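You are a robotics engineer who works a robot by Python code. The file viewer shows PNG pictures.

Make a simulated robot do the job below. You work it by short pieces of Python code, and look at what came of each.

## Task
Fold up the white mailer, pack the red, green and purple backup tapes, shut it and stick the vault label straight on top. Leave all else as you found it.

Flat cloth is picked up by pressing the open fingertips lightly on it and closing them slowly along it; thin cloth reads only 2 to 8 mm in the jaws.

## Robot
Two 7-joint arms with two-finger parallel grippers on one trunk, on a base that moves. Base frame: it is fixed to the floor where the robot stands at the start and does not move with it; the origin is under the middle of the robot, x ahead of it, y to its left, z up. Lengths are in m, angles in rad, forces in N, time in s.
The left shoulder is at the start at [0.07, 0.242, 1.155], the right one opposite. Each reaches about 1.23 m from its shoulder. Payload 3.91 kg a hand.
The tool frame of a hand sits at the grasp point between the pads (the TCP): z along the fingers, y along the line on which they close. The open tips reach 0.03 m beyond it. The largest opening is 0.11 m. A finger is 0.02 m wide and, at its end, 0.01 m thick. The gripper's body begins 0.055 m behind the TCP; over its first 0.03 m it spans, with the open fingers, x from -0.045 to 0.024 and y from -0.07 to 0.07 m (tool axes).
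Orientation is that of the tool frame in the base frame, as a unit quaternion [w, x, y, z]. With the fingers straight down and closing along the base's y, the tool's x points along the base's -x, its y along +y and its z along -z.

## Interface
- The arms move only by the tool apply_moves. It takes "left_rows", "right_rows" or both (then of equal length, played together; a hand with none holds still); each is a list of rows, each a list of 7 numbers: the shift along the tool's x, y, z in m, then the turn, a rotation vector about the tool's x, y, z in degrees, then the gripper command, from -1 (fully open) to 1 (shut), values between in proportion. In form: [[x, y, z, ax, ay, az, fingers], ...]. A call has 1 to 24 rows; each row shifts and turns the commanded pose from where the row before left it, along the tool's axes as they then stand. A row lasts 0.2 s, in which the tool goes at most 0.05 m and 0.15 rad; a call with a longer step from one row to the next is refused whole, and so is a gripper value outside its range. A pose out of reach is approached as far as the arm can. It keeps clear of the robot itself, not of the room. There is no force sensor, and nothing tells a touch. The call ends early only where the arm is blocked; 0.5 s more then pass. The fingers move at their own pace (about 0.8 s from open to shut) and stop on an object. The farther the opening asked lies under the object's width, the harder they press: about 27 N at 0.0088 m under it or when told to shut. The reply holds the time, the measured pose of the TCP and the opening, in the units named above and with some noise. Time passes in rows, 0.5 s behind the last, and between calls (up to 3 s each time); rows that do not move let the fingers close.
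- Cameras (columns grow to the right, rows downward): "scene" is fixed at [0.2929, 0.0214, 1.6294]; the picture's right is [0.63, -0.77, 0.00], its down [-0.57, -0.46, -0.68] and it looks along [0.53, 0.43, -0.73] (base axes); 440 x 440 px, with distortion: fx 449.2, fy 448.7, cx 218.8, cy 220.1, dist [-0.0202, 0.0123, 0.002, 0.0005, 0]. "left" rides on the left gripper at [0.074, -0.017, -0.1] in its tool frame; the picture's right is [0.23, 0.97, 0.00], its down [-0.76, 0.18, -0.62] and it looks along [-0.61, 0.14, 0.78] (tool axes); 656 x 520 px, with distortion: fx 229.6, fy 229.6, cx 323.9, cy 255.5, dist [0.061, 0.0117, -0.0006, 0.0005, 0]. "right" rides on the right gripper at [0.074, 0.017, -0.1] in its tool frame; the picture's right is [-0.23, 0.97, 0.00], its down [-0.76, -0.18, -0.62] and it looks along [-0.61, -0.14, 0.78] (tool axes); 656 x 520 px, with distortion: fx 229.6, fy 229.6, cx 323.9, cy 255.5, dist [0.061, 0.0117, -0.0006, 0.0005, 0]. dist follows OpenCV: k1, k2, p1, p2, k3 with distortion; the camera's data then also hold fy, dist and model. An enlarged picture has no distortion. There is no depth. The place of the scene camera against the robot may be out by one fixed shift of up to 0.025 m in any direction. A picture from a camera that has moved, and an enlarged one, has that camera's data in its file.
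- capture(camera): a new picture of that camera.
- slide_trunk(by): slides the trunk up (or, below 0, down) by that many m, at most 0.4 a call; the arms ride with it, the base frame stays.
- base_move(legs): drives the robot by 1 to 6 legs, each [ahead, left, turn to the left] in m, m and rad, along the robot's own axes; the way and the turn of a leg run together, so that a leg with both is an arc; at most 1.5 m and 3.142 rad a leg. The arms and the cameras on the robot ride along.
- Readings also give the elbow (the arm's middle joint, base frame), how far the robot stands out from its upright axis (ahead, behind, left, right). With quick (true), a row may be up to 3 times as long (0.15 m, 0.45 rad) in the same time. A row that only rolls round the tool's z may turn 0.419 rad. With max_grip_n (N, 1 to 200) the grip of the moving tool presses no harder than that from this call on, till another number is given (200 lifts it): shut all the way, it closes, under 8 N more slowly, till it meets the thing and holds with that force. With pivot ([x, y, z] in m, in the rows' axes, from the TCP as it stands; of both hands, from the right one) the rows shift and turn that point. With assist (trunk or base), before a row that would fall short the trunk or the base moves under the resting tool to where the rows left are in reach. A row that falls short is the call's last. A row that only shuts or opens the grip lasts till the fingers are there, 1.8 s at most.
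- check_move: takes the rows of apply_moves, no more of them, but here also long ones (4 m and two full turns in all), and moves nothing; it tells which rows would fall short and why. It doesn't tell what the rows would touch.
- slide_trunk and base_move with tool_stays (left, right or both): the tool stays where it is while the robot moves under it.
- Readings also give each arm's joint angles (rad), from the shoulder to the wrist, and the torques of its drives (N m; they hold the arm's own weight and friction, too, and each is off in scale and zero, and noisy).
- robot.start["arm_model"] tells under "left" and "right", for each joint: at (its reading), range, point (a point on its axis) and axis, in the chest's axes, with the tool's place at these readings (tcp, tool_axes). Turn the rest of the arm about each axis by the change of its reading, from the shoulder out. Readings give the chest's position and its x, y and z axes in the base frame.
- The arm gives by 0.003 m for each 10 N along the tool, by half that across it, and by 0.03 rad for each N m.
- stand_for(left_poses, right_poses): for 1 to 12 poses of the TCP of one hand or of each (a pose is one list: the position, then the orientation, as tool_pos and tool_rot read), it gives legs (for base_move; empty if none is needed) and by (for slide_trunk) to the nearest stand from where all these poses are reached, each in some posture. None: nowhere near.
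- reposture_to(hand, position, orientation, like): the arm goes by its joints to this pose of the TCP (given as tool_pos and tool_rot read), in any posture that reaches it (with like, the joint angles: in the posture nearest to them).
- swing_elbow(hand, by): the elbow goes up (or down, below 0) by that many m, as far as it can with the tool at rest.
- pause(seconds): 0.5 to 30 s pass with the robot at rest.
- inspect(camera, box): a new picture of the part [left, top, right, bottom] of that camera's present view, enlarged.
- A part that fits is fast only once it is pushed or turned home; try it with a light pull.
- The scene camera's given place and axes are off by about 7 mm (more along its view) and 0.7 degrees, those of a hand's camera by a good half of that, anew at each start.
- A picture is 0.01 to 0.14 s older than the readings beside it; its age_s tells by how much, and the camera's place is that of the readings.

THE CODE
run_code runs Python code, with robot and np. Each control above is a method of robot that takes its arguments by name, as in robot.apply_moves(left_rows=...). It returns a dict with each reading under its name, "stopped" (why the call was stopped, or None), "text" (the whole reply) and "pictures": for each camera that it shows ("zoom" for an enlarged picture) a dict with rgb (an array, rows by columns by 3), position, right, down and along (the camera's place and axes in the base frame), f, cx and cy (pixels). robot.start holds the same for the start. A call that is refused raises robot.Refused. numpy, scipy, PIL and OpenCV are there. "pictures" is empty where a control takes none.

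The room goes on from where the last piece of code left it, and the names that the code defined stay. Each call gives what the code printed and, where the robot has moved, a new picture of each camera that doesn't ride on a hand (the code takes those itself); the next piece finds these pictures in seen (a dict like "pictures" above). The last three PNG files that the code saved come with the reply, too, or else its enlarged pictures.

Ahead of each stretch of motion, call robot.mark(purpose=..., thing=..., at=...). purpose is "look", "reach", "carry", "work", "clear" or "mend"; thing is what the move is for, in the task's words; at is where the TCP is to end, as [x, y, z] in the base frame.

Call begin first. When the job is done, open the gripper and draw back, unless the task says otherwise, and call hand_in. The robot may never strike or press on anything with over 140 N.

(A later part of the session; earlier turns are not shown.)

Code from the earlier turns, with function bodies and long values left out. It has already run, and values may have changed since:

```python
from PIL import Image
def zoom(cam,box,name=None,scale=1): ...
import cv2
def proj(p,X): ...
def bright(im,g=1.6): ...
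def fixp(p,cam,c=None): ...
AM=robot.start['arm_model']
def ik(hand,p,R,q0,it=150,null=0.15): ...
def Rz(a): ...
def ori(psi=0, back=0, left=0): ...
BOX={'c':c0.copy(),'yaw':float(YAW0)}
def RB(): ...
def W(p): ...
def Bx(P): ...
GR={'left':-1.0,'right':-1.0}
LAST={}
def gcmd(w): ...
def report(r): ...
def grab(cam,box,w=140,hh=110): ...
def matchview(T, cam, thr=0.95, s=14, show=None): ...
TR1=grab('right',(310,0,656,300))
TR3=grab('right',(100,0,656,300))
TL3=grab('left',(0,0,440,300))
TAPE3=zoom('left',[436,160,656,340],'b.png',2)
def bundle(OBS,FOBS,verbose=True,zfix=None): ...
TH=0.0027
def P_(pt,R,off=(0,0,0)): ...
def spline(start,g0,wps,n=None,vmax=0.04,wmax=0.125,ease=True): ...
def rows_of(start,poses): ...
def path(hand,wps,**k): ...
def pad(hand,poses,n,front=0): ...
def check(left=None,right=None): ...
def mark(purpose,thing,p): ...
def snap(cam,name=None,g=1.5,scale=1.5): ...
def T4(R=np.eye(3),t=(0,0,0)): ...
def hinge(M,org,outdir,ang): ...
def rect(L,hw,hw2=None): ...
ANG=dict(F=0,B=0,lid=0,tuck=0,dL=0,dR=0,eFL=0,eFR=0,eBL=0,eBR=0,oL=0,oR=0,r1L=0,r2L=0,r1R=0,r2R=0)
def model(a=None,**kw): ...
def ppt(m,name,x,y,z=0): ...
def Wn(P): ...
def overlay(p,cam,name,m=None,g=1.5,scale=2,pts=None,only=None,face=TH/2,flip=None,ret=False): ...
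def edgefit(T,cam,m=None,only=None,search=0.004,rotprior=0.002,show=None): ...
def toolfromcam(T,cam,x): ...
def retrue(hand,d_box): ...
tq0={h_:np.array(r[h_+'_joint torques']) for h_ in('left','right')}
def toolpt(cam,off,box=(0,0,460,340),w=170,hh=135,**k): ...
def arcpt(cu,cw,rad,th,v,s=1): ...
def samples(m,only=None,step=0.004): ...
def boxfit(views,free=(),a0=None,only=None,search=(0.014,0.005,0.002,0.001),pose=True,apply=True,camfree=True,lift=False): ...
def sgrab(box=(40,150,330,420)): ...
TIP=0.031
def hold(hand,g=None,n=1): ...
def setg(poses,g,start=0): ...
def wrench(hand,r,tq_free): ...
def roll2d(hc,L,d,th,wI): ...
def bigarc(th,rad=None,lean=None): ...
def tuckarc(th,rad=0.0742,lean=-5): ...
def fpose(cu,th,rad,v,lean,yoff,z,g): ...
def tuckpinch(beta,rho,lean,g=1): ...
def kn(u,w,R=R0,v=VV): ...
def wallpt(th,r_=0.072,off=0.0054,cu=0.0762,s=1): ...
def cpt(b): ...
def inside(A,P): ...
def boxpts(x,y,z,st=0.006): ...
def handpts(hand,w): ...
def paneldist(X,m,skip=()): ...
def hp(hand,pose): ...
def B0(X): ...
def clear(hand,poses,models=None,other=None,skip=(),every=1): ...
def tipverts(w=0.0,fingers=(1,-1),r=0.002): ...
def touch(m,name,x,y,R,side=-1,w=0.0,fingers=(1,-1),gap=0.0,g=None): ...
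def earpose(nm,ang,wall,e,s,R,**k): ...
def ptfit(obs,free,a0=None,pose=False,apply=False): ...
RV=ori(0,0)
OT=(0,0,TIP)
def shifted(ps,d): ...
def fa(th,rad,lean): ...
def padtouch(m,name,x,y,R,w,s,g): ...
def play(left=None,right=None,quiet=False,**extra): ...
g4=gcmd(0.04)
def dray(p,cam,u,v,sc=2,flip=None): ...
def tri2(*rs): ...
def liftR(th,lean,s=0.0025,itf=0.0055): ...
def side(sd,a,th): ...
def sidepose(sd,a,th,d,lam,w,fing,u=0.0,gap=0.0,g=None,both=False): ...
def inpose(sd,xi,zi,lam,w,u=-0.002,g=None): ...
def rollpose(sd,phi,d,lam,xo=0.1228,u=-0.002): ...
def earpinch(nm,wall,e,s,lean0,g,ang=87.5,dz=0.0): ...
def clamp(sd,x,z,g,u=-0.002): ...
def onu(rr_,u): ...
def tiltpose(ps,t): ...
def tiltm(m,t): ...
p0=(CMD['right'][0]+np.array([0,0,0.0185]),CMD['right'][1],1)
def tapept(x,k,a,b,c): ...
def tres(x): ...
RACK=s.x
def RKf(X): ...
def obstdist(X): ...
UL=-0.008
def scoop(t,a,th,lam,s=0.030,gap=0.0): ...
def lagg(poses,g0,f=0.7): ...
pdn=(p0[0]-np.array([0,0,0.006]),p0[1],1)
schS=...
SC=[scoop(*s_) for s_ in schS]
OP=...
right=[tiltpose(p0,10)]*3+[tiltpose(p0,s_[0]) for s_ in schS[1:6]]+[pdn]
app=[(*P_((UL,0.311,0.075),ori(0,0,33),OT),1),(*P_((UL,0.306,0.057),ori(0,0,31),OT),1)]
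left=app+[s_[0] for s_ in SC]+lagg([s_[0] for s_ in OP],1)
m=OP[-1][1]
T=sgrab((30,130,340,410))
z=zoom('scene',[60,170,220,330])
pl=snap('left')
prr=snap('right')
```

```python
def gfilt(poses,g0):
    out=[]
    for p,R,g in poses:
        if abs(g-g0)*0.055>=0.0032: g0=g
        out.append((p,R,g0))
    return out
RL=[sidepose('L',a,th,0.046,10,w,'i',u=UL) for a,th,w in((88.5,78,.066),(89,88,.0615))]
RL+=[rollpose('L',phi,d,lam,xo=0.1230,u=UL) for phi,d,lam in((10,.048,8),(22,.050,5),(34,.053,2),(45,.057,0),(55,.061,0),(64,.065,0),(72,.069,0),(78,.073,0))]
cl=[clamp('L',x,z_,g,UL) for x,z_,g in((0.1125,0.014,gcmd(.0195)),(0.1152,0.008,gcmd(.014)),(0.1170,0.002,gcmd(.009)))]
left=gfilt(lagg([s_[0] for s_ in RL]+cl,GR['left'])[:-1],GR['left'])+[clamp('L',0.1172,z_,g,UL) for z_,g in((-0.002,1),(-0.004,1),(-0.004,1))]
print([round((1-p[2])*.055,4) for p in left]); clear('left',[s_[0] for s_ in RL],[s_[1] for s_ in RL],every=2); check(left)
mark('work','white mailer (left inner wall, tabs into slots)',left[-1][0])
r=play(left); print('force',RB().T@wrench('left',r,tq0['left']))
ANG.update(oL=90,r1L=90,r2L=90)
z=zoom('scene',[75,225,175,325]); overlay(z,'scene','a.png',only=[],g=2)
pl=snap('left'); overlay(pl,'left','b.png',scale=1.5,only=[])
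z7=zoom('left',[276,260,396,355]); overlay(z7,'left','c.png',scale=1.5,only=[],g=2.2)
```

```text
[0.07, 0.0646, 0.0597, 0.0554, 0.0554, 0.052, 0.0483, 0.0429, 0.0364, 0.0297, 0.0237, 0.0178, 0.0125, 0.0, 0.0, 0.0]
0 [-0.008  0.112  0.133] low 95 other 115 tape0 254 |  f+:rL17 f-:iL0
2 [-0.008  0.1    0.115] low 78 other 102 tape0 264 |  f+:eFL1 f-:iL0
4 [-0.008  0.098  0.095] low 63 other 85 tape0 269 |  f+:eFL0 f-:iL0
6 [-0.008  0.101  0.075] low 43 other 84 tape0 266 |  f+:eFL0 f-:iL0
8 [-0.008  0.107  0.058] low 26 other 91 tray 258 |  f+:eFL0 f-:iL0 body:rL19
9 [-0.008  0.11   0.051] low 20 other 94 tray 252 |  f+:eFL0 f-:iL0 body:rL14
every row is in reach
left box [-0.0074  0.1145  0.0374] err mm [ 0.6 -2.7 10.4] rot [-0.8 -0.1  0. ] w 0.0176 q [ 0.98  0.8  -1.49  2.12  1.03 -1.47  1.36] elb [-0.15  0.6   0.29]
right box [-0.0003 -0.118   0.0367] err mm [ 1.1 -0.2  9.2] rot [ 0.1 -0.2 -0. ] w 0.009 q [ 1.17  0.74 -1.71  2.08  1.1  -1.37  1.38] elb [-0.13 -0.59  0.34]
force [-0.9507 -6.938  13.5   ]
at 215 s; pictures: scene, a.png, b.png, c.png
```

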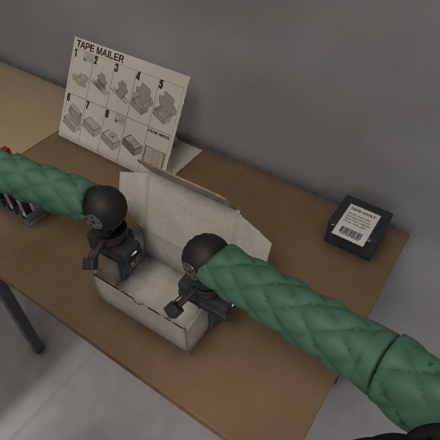

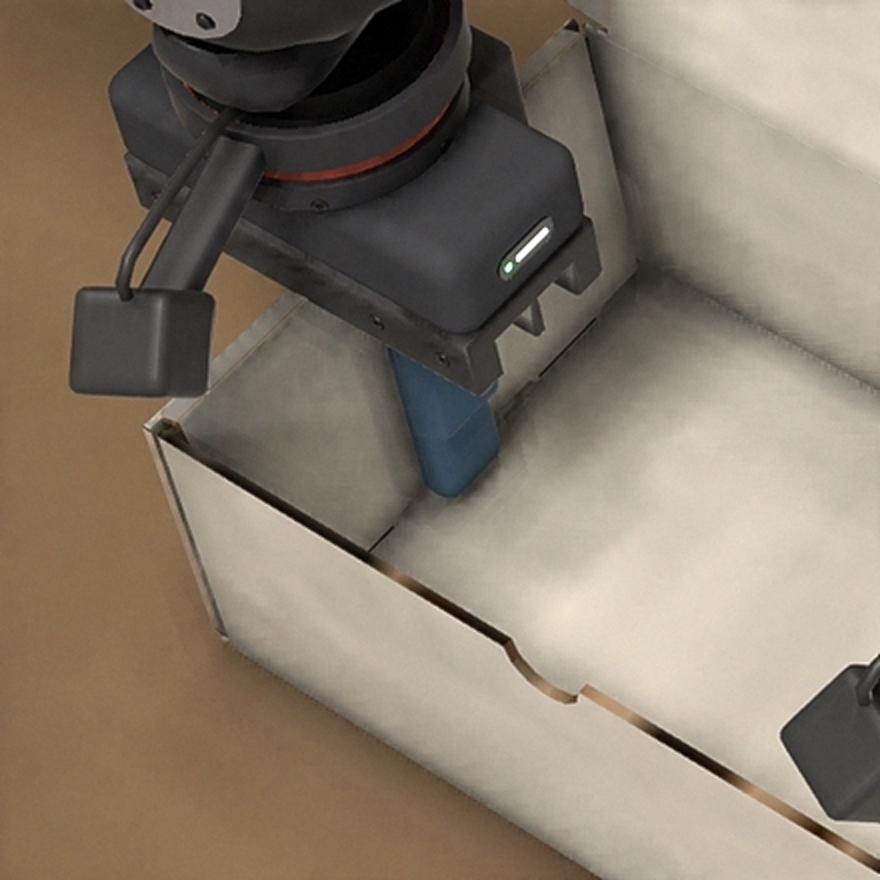

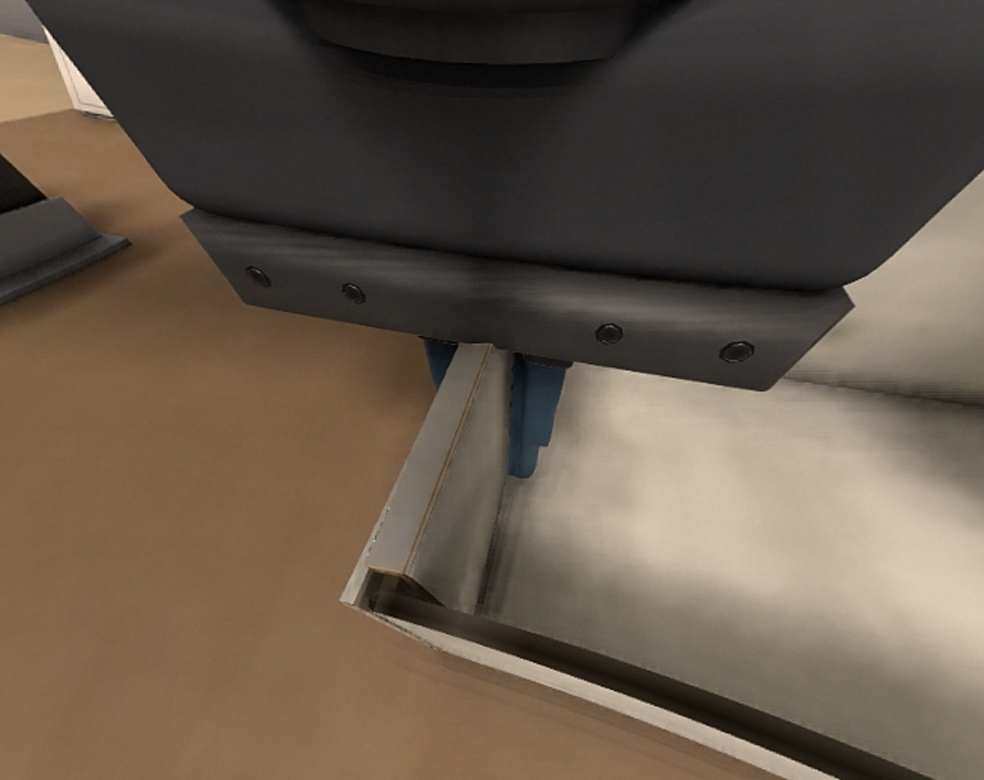

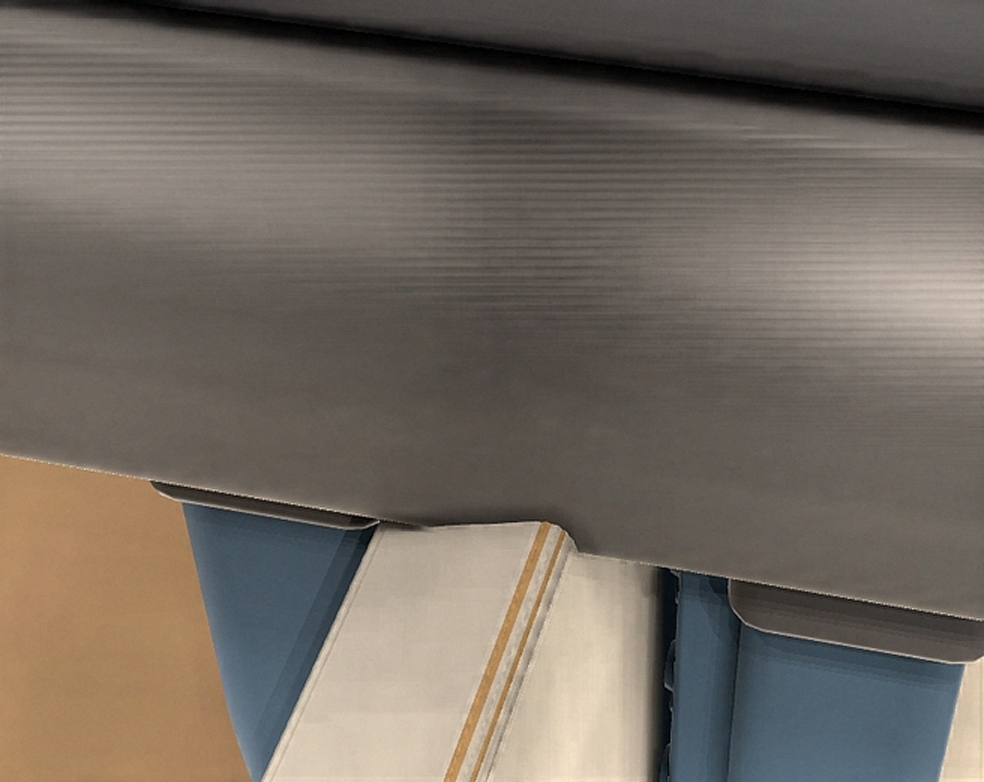

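```python
left=[clamp('L',0.1172,z_,1,UL) for z_ in(0.001,0.004,0.005)]
r=play(left); print('force',RB().T@wrench('left',r,tq0['left']))
z=zoom('scene',[75,225,175,325]); overlay(z,'scene','a.png',only=[],g=2)
z7=zoom('left',[276,260,396,355]); overlay(z7,'left','c.png',scale=1.5,only=[],g=2.2)
```

```text
left box [-0.0066  0.1173  0.0367] err mm [1.4 0.1 0.7] rot [ 0.1 -0.   0.1] w 0.009 q [ 0.99  0.8  -1.51  2.12  1.03 -1.48  1.37] elb [-0.15  0.6   0.29]
right box [-0.0003 -0.1179  0.0367] err mm [ 1.1 -0.1  9.2] rot [-0.  -0.3 -0. ] w 0.009 q [ 1.17  0.74 -1.71  2.08  1.09 -1.37  1.38] elb [-0.13 -0.59  0.35]
force [  1.604    2.7436 -10.8   ]
at 216 s; pictures: scene, a.png, c.png
```

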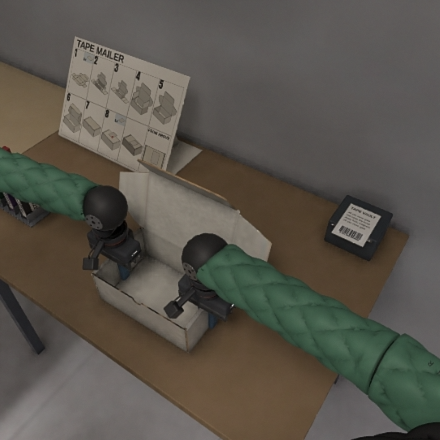

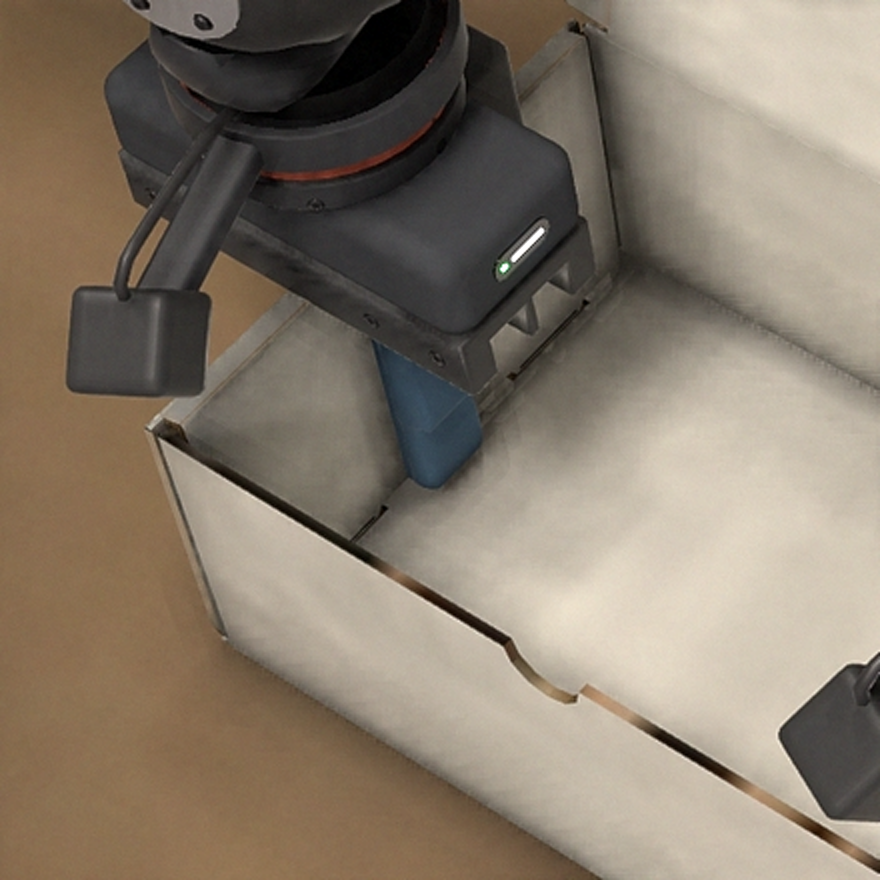

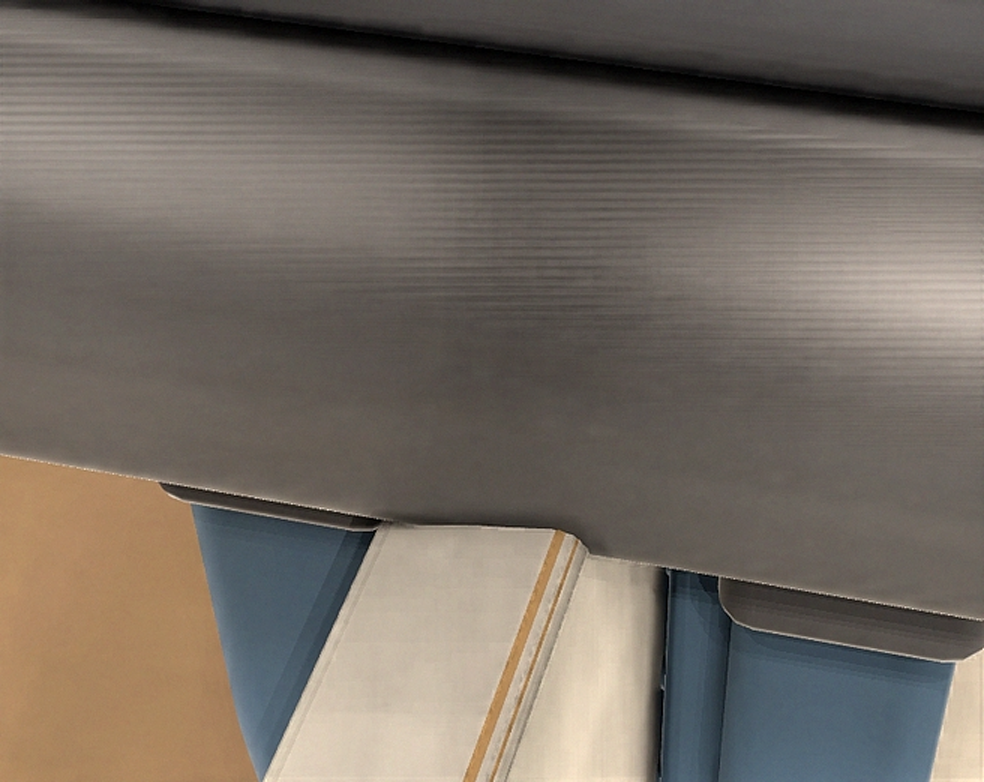

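```python
left=[clamp('L',0.1172,z_,gcmd(0.006),UL) for z_ in(0.001,-0.005,-0.010,-0.013)]
r=play(left); print('force',RB().T@wrench('left',r,tq0['left']))
z=zoom('scene',[75,225,175,325]); overlay(z,'scene','a.png',only=[],g=2)
z7=zoom('left',[276,260,396,355]); overlay(z7,'left','c.png',scale=1.5,only=[],g=2.2)
z6=zoom('scene',[118,252,148,282]); overlay(z6,'scene','b.png',only=[],g=2.2)
```

```text
left box [-0.0077  0.1175  0.0366] err mm [ 0.3  0.3 18.6] rot [ 0.3 -0.1  0. ] w 0.0097 q [ 0.99  0.79 -1.51  2.11  1.03 -1.48  1.36] elb [-0.14  0.6   0.29]
right box [-0.0003 -0.118   0.0367] err mm [ 1.1 -0.2  9.2] rot [ 0.1 -0.2 -0. ] w 0.009 q [ 1.17  0.74 -1.71  2.08  1.1  -1.37  1.37] elb [-0.13 -0.59  0.34]
force [-2.7788  5.9328 35.7   ]
at 217 s; pictures: scene, a.png, c.png, b.png
```

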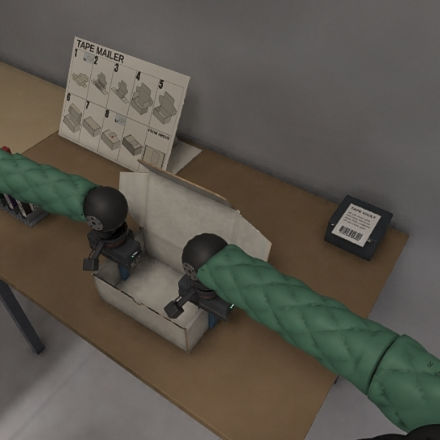

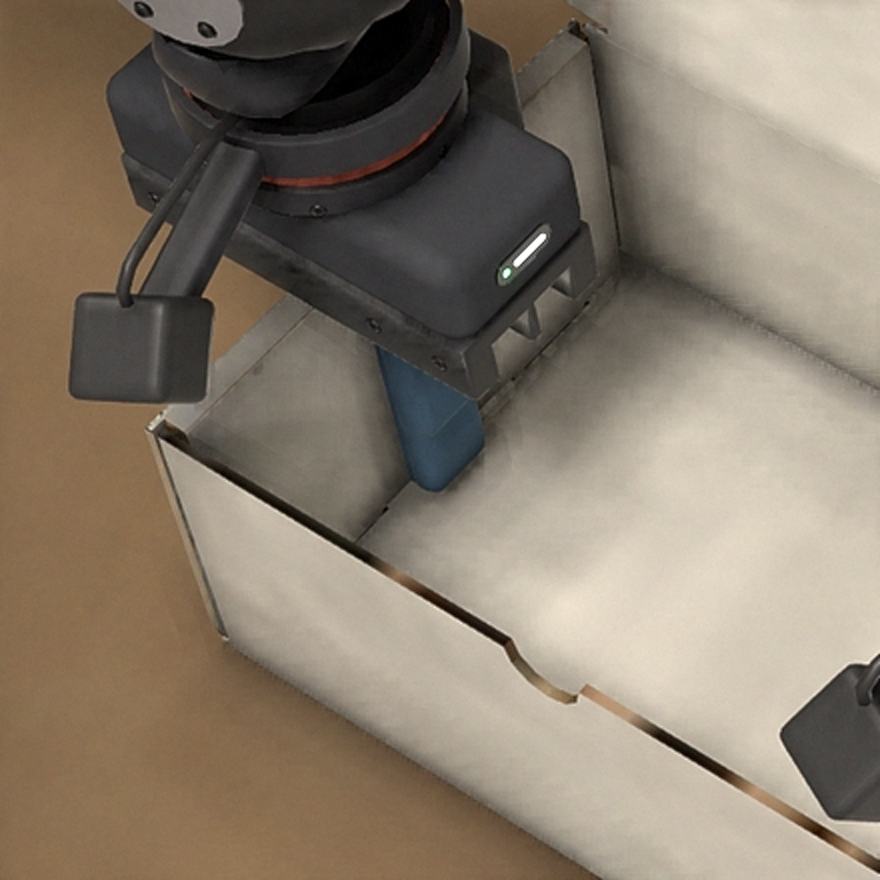

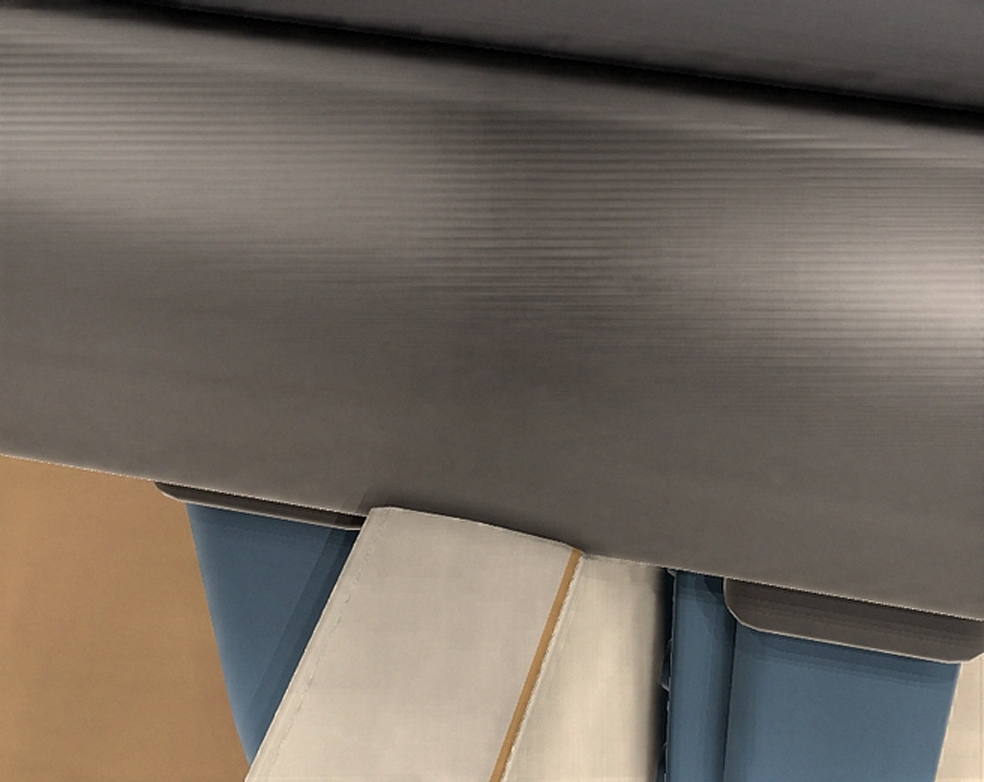

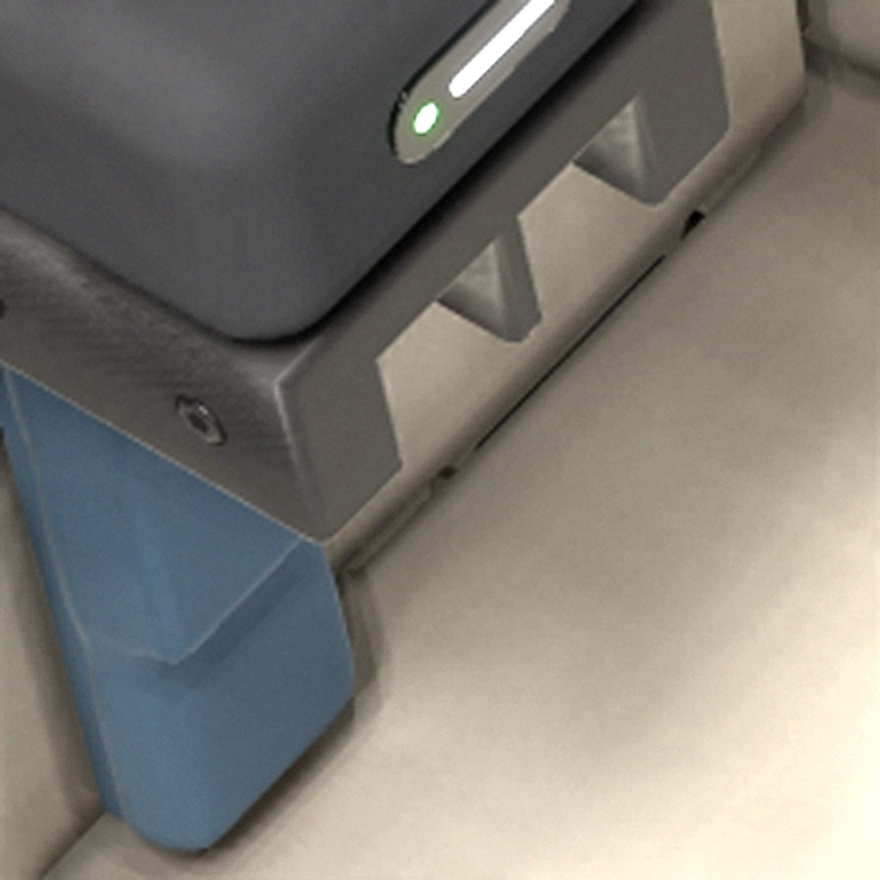

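```python
print(np.round(AM['left']['range'],2),np.round(AM['right']['range'],2))
def restitch(T,cam,look,up=(0,0,1),f=500,Wd=1000,H=800):
    Q=[fixp(p,cam) for p in T]; o=np.mean([q['position'] for q in Q],0); al=nrm_(np.asarray(look)-o); rt_=nrm_(np.cross(al,up)); dn=np.cross(al,rt_)
    U,V=np.meshgrid(np.arange(Wd),np.arange(H)); D=((U-Wd/2)[...,None]*rt_+(V-H/2)[...,None]*dn)/f+al; acc=np.zeros((H,Wd,3)); wt=np.zeros((H,Wd))
    for q in Q:
        X=q['position']+D.reshape(-1,3); uv=proj(q,X).reshape(H,Wd,2).astype(np.float32); hh,ww=q['rgb'].shape[:2]
        w=np.clip(np.minimum(np.minimum(uv[...,0],ww-1-uv[...,0]),np.minimum(uv[...,1],hh-1-uv[...,1])),0,30)*((D@q['along'])>0.1)
        acc+=cv2.remap(np.asarray(q['rgb']).astype(np.float32),uv[...,0],uv[...,1],cv2.INTER_LINEAR)*w[...,None]; wt+=w
    return dict(position=o,right=rt_,down=dn,along=al,f=f,cx=Wd/2,cy=H/2,rgb=(acc/np.maximum(wt,1e-6)[...,None]).clip(0,255).astype(np.uint8))
nrm_=lambda v:v/np.linalg.norm(v)
VL=restitch(TL3,'left',W((0.05,0.75,0)),f=700); Image.fromarray(bright(VL['rgb'],1.6)).save('a.png')
VR=restitch(TR3,'right',W((0.05,0.75,0)),f=1200); Image.fromarray(bright(VR['rgb'],1.6)).save('b.png')
VS=restitch(TR1,'right',W((0.05,0.75,0)),f=1200); Image.fromarray(bright(VS['rgb'],1.6)).save('c.png')
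```

```text
[[-1.15  2.97]
 [-0.4   2.57]
 [-2.57  2.57]
 [ 0.03  2.51]
 [-2.86  2.86]
 [-2.01  2.01]
 [-3.    3.  ]] [[-1.15  2.97]
 [-0.4   2.57]
 [-2.57  2.57]
 [ 0.03  2.51]
 [-2.86  2.86]
 [-2.01  2.01]
 [-3.    3.  ]]
at 217 s; pictures: a.png, b.png, c.png
```

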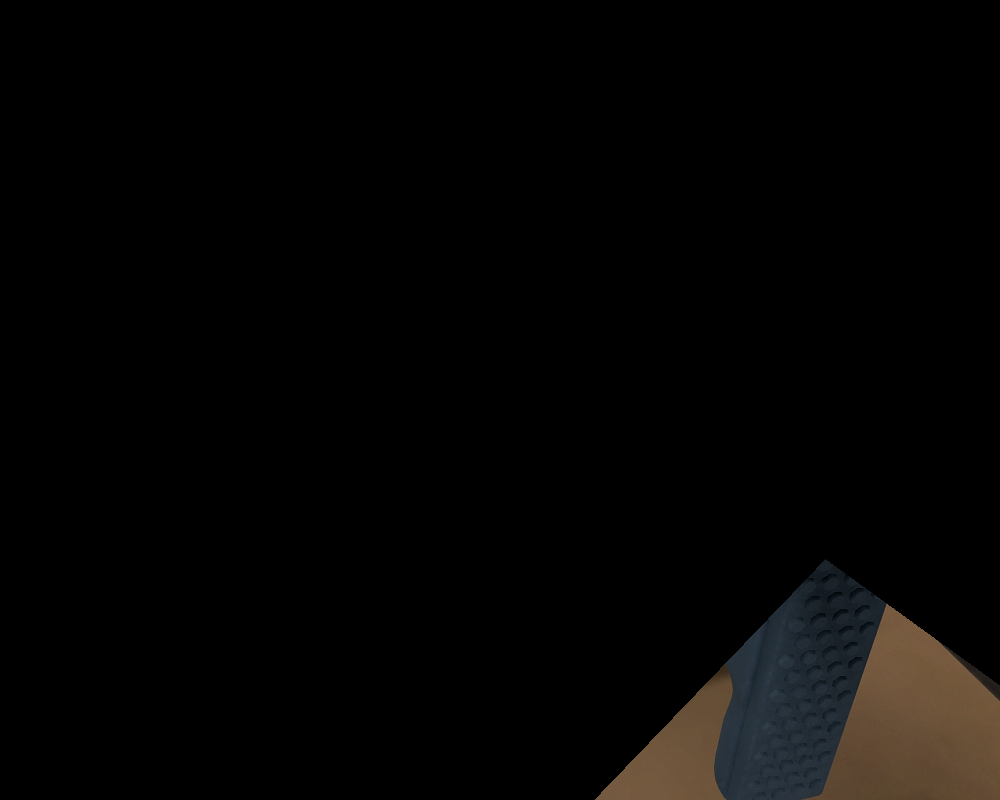

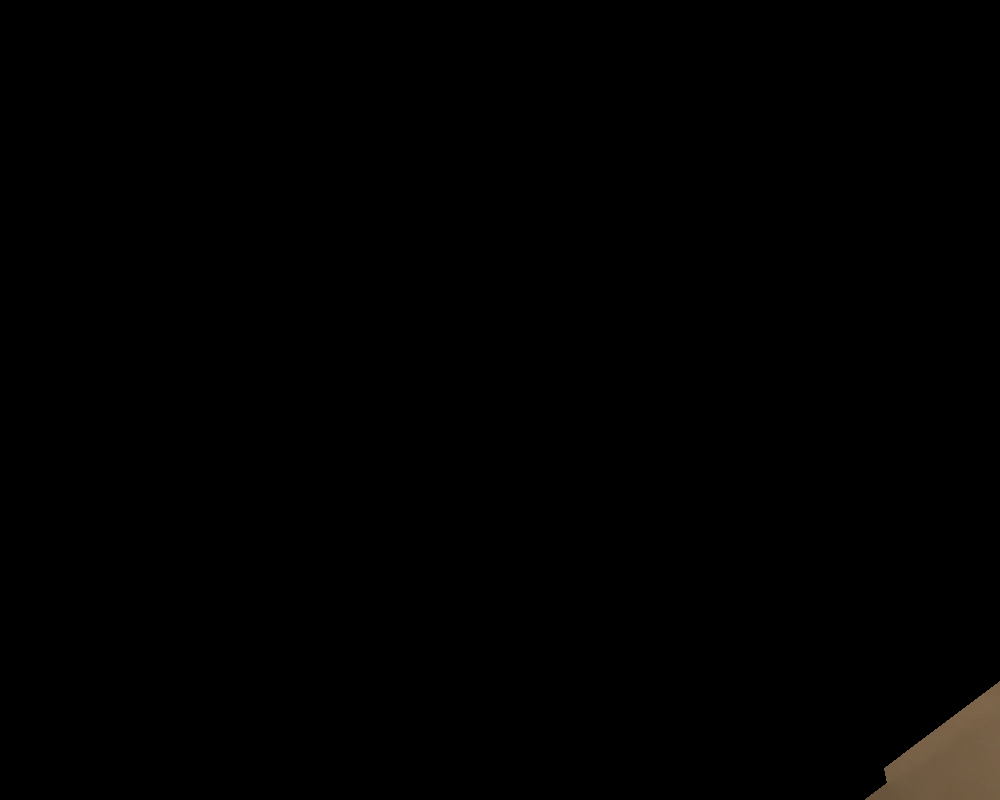

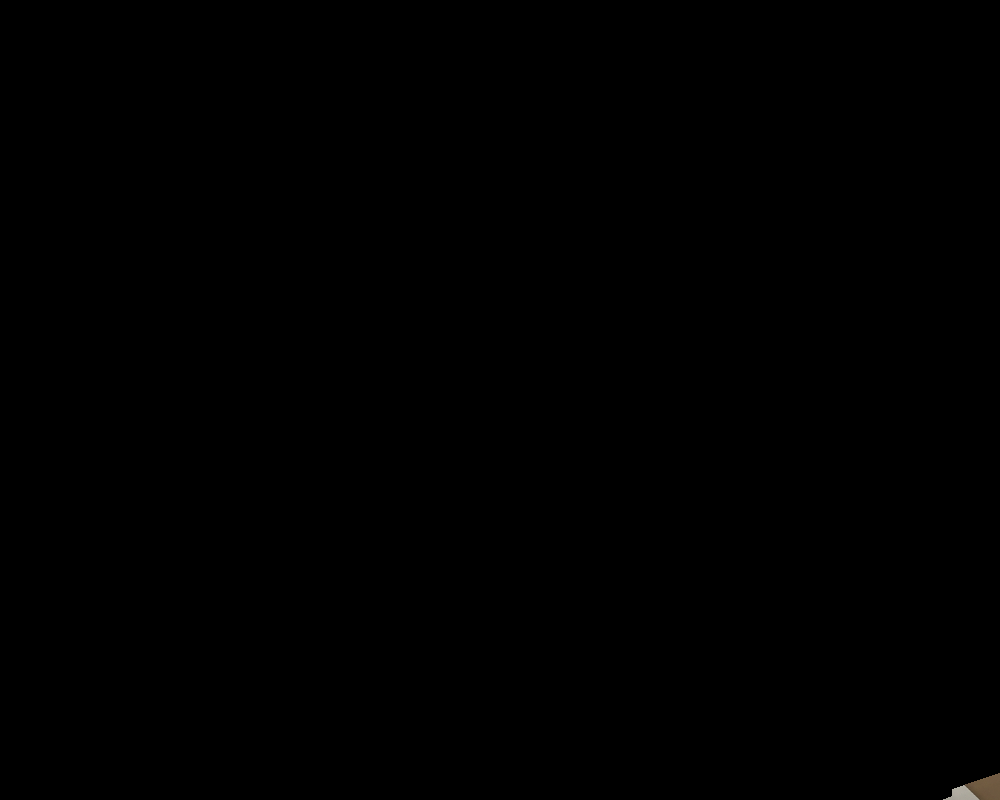

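```python
SP=robot.start['pictures']
VL=restitch([SP['left']],'left',W((0.05,0.75,0)),f=600); Image.fromarray(bright(VL['rgb'],1.6)).save('a.png'); print(Bx(VL['position']))
VR=restitch([SP['right']],'right',W((0.05,0.75,0)),f=1000); Image.fromarray(bright(VR['rgb'],1.6)).save('b.png'); print(Bx(VR['position']))
zl=zoom('left',[536,300,656,520]); overlay(zl,'left','c.png',only=[],scale=1.5)
```

```text
[-0.1641  0.1727  0.3195]
[ 0.0028 -0.3967  0.3665]
at 217 s; pictures: a.png, b.png, c.png
```

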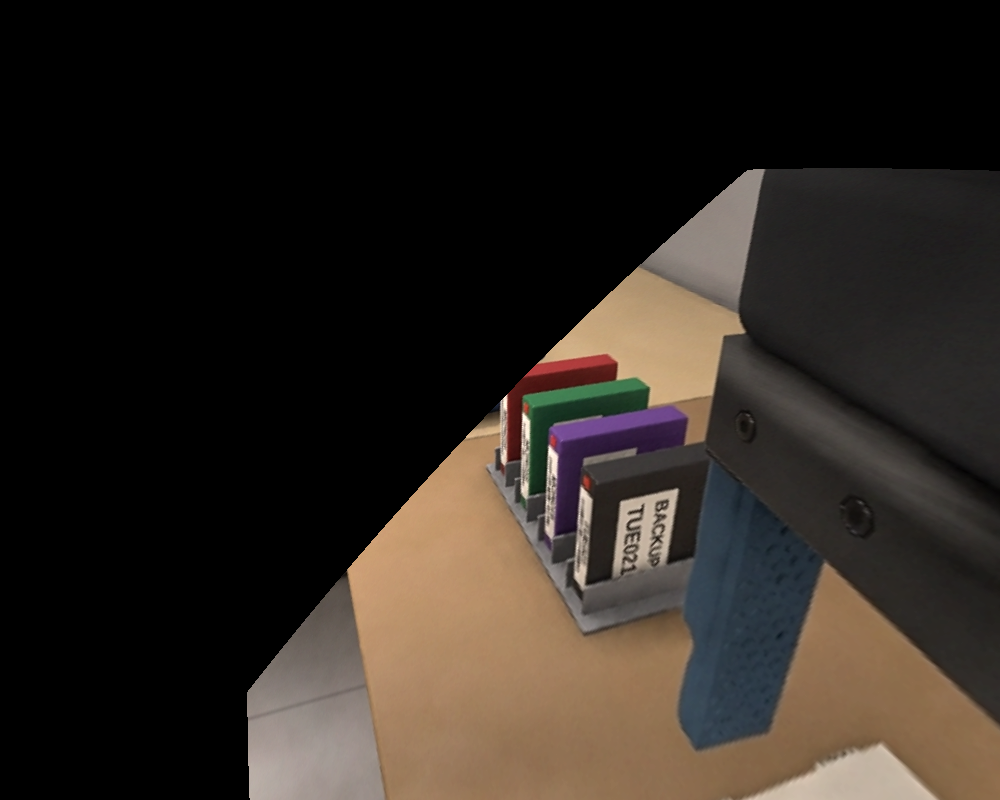

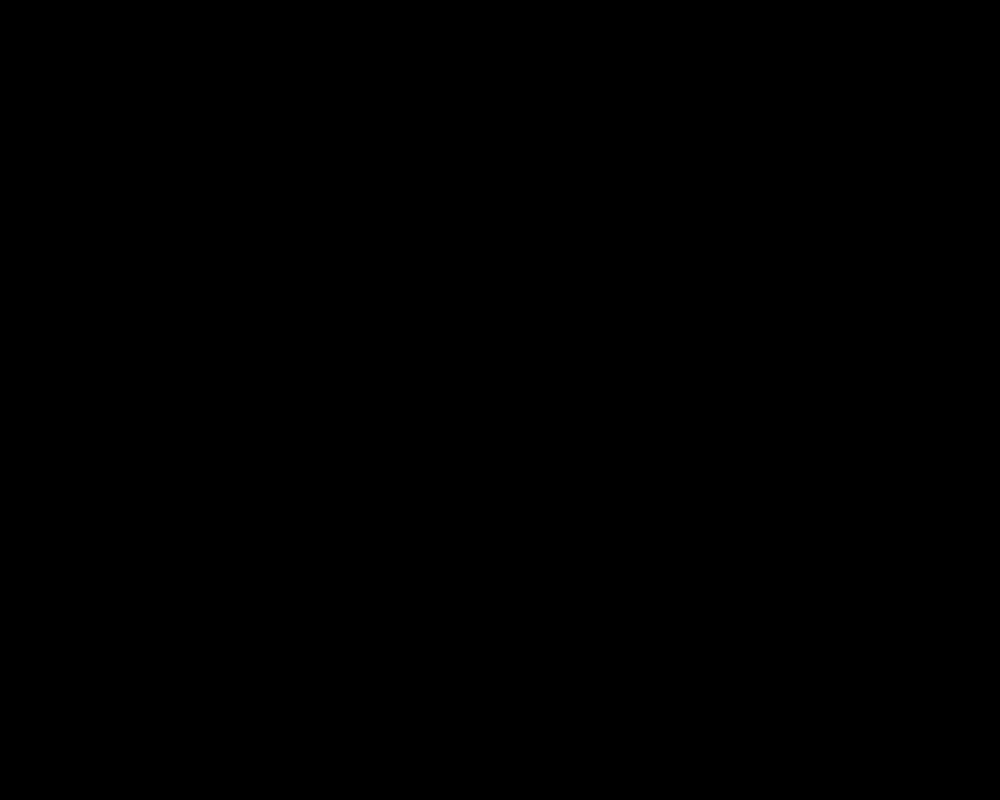

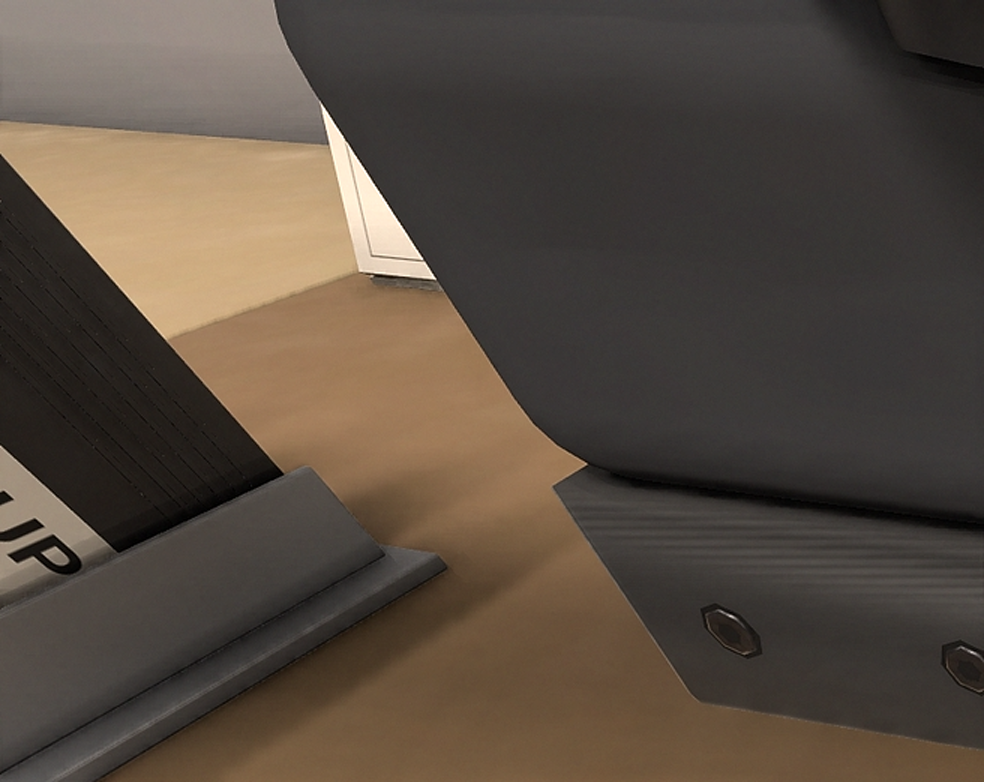

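```python
def onw(rr_,w):
    o,d=rr_; ob=Bx(o); db=RB().T@d; return ob+db*(w-ob[2])/db[2]
def onv(rr_,v):
    o,d=rr_; ob=Bx(o); db=RB().T@d; return ob+db*(v-ob[1])/db[1]
for px in((0,557),(105,470),(0,700),(190,525),(780,5)): print(px,onw(dray(TAPE3,'left',*px),0))
for px in((0,157),(55,178),(75,205),(65,245),(0,290)): print(px,[np.round(onv(dray(TAPE3,'left',*px),v),3) for v in(0.74,0.78)])
r=LAST['r']; CH=np.array(r['chest position']); CA=np.array(r['chest axes']).T
def ikb(hand,ps,q0): 
    q,e,mg,P=ik(hand,CA.T@(ps[0]-CH),CA.T@ps[1],q0); return np.round(q,2),round(e,4),round(mg,2),np.round(Bx(CH+CA@P[3]),2)
q0=np.array(r['left_joint angles']); yr=RACK[2]-np.degrees(BOX['yaw'])
for psi in(-90,90):
    for lam,pt in((60,(0.05,0.595,0.07)),(60,(0.048,0.49,0.07)),(0,(0.02,0.25,0.22)),(-20,(0.005,0,0.009)),(-30,(0.005,0,0.009)),(-35,(0.005,0,0.05))):
        ps=P_(pt,ori(psi,0,lam),OT); print(psi,lam,pt,ikb('left',ps,q0))
```

```text
(0, 557) [0.0038 0.7237 0.    ]
(105, 470) [0.0363 0.7228 0.    ]
(0, 700) [-0.038   0.6794  0.    ]
(190, 525) [0.0205 0.6794 0.    ]
(780, 5) [0.2928 0.6694 0.    ]
(0, 157) [array([0.096, 0.74 , 0.069]), array([0.114, 0.78 , 0.051])]
(55, 178) [array([0.101, 0.74 , 0.057]), array([0.119, 0.78 , 0.039])]
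(75, 205) [array([0.098, 0.74 , 0.049]), array([0.116, 0.78 , 0.03 ])]
(65, 245) [array([0.087, 0.74 , 0.043]), array([0.105, 0.78 , 0.023])]
(0, 290) [array([0.067, 0.74 , 0.043]), array([0.083, 0.78 , 0.024])]
-90 60 (0.05, 0.595, 0.07) (array([ 0.03,  1.07, -0.08,  1.4 ,  2.13, -1.58, -1.72]), np.float64(0.0), np.float64(0.43), array([-0.44,  0.71,  0.26]))
-90 60 (0.048, 0.49, 0.07) (array([-0.01,  1.02, -0.09,  1.6 ,  2.07, -1.45, -1.58]), np.float64(0.0), np.float64(0.56), array([-0.45,  0.7 ,  0.23]))
-90 0 (0.02, 0.25, 0.22) (array([ 1.44,  1.09, -1.59,  2.23,  1.44, -1.5 , -0.4 ]), np.float64(0.0), np.float64(0.28), array([-0.21,  0.69,  0.48]))
-90 -20 (0.005, 0, 0.009) (array([ 1.36,  0.38, -1.93,  1.9 ,  1.25, -1.57,  0.07]), np.float64(0.0), np.float64(0.43), array([0.01, 0.39, 0.4 ]))
-90 -30 (0.005, 0, 0.009) (array([ 1.42,  0.27, -2.04,  1.83,  1.34, -1.64,  0.11]), np.float64(0.0), np.float64(0.36), array([0.03, 0.34, 0.43]))
-90 -35 (0.005, 0, 0.05) (array([ 1.53,  0.21, -2.09,  1.85,  1.46, -1.67,  0.14]), np.float64(0.0), np.float64(0.33), array([0.04, 0.31, 0.48]))
90 60 (0.05, 0.595, 0.07) (array([ 0.03,  1.09, -0.12,  1.4 ,  2.15, -1.56,  1.41]), np.float64(0.0), np.float64(0.45), array([-0.44,  0.72,  0.27]))
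90 60 (0.048, 0.49, 0.07) (array([-0.  ,  1.04, -0.12,  1.6 ,  2.1 , -1.43,  1.55]), np.float64(0.0), np.float64(0.58), array([-0.45,  0.71,  0.24]))
90 0 (0.02, 0.25, 0.22) (array([ 1.35,  1.09, -1.48,  2.23,  1.43, -1.54,  2.74]), np.float64(0.0), np.float64(0.26), array([-0.21,  0.69,  0.46]))
90 -20 (0.005, 0, 0.009) (array([ 0.91,  0.42, -1.42,  1.9 ,  0.91, -1.97,  3.  ]), np.float64(0.0), np.float64(0.0), array([-0.09,  0.42,  0.21]))
90 -30 (0.005, 0, 0.009) (array([ 1.  ,  0.36, -1.55,  1.83,  0.97, -2.01,  3.  ]), np.float64(0.0348), np.float64(0.0), array([-0.06,  0.38,  0.24]))
90 -35 (0.005, 0, 0.05) (array([ 1.13,  0.33, -1.65,  1.85,  1.12, -2.01,  3.  ]), np.float64(0.0671), np.float64(0.0), array([-0.02,  0.37,  0.29]))
at 217 s; pictures: none, as the robot has not moved
```

```python
def PP(pt,R,g=-1): return (*P_(pt,R,OT),g)
up_=PP((-0.008,0.12,0.13),RV)
pick=[up_,PP((0.03,0.4,0.2),ori(-45,0,25)),PP((0.05,0.63,0.13),ori(-90,0,55)),PP((0.05,0.595,0.075),ori(-90,0,55)),PP((0.05,0.595,0.19),ori(-90,0,55))]
for lam in(25,30,35):
    print('I',lam); check(pick+[PP((0.02,0.3,0.2),ori(-90,0,10)),PP((0.0,0.15,0.14),ori(-90,0,-lam)),PP((0.0,0.15,0.009+0.1),ori(-90,0,-lam))],[PP((0,-0.12,0.13),RV),PP((0.1,-0.35,0.2),RV)]+[PP((0.1,-0.35,0.2),RV)]*6)
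    check(pick+[PP((0.02,0.3,0.2),ori(-90,0,10)),PP((0.0,0.01,0.14),ori(-90,0,-lam)),PP((0.0,0.01,0.009),ori(-90,0,-lam))],[PP((0,-0.12,0.13),RV),PP((0.1,-0.35,0.2),RV)]+[PP((0.1,-0.35,0.2),RV)]*6)
print('II'); check(pick+[PP((0.02,0.4,0.2),ori(-20,0,45)),PP((0.02,0.2,0.2),ori(40,0,40)),PP((0.0,-0.01,0.14),ori(90,0,35)),PP((0.0,-0.01,0.009),ori(90,0,35))],[PP((0,-0.12,0.13),RV),PP((0.1,-0.35,0.2),RV)]+[PP((0.1,-0.35,0.2),RV)]*7)
```

```text
I 25
every row is in reach
every row is in reach
I 30
every row is in reach
every row is in reach
I 35
every row is in reach
every row is in reach
II
every row is in reach
at 217 s; pictures: scene
```

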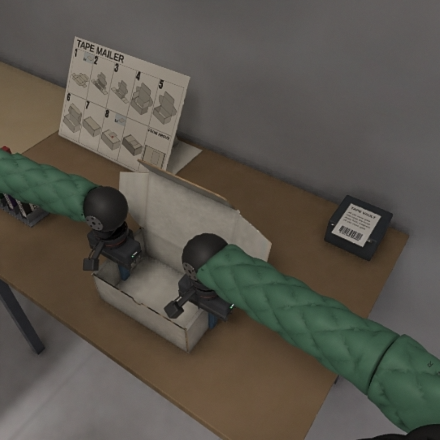

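```python
left=[clamp('L',0.1172,z_,g,UL) for z_,g in((-0.003,gcmd(0.006)),(0.004,g4),(0.02,g4),(0.05,g4))]
right=[clamp('R',0.1175,z_,g) for z_,g in((0.001,1),(0.004,g4),(0.02,g4),(0.05,g4))]
mark('clear','white mailer (side walls)',left[-1][0])
r=play(left,right)
T=sgrab((30,130,340,410))
boxfit([('scene',T)],free=('B','lid','F'),only=['base','F','B','lid','dL','dR','oR','oL'],search=(0.005,0.002,0.001))
z=zoom('scene',[75,215,235,375]); overlay(z,'scene','a.png',only=[],g=1.8)
zl=zoom('left',[250,60,430,203]); overlay(zl,'left','b.png',scale=1.5,only=[],g=2)
zr=zoom('right',[226,60,406,203]); overlay(zr,'right','c.png',scale=1.5,only=[],g=2)
```

```text
left box [-0.0094  0.1186  0.0829] err mm [-1.4  1.4  1.9] rot [-0.1  0.3  0.1] w 0.0407 q [ 1.02  0.81 -1.47  2.18  1.09 -1.54  1.39] elb [-0.14  0.6   0.31]
right box [-0.0009 -0.117   0.0814] err mm [1.1 0.5 0.4] rot [ 0.1 -0.1  0. ] w 0.0398 q [ 1.22  0.75 -1.68  2.13  1.15 -1.42  1.4 ] elb [-0.13 -0.59  0.37]
shift mm [ 0.1 -0.1] yaw -0.14 {'B': np.float64(89.2), 'lid': np.float64(-18.4), 'F': np.float64(89.6)} cams [-0.  0.  0.] med 0.17 {'B': 3, 'F': 143, 'base': 38, 'dL': 33, 'dR': 22, 'lid': 4, 'oL': 22, 'oR': 35}
at 218 s; pictures: scene, a.png, b.png, c.png
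```

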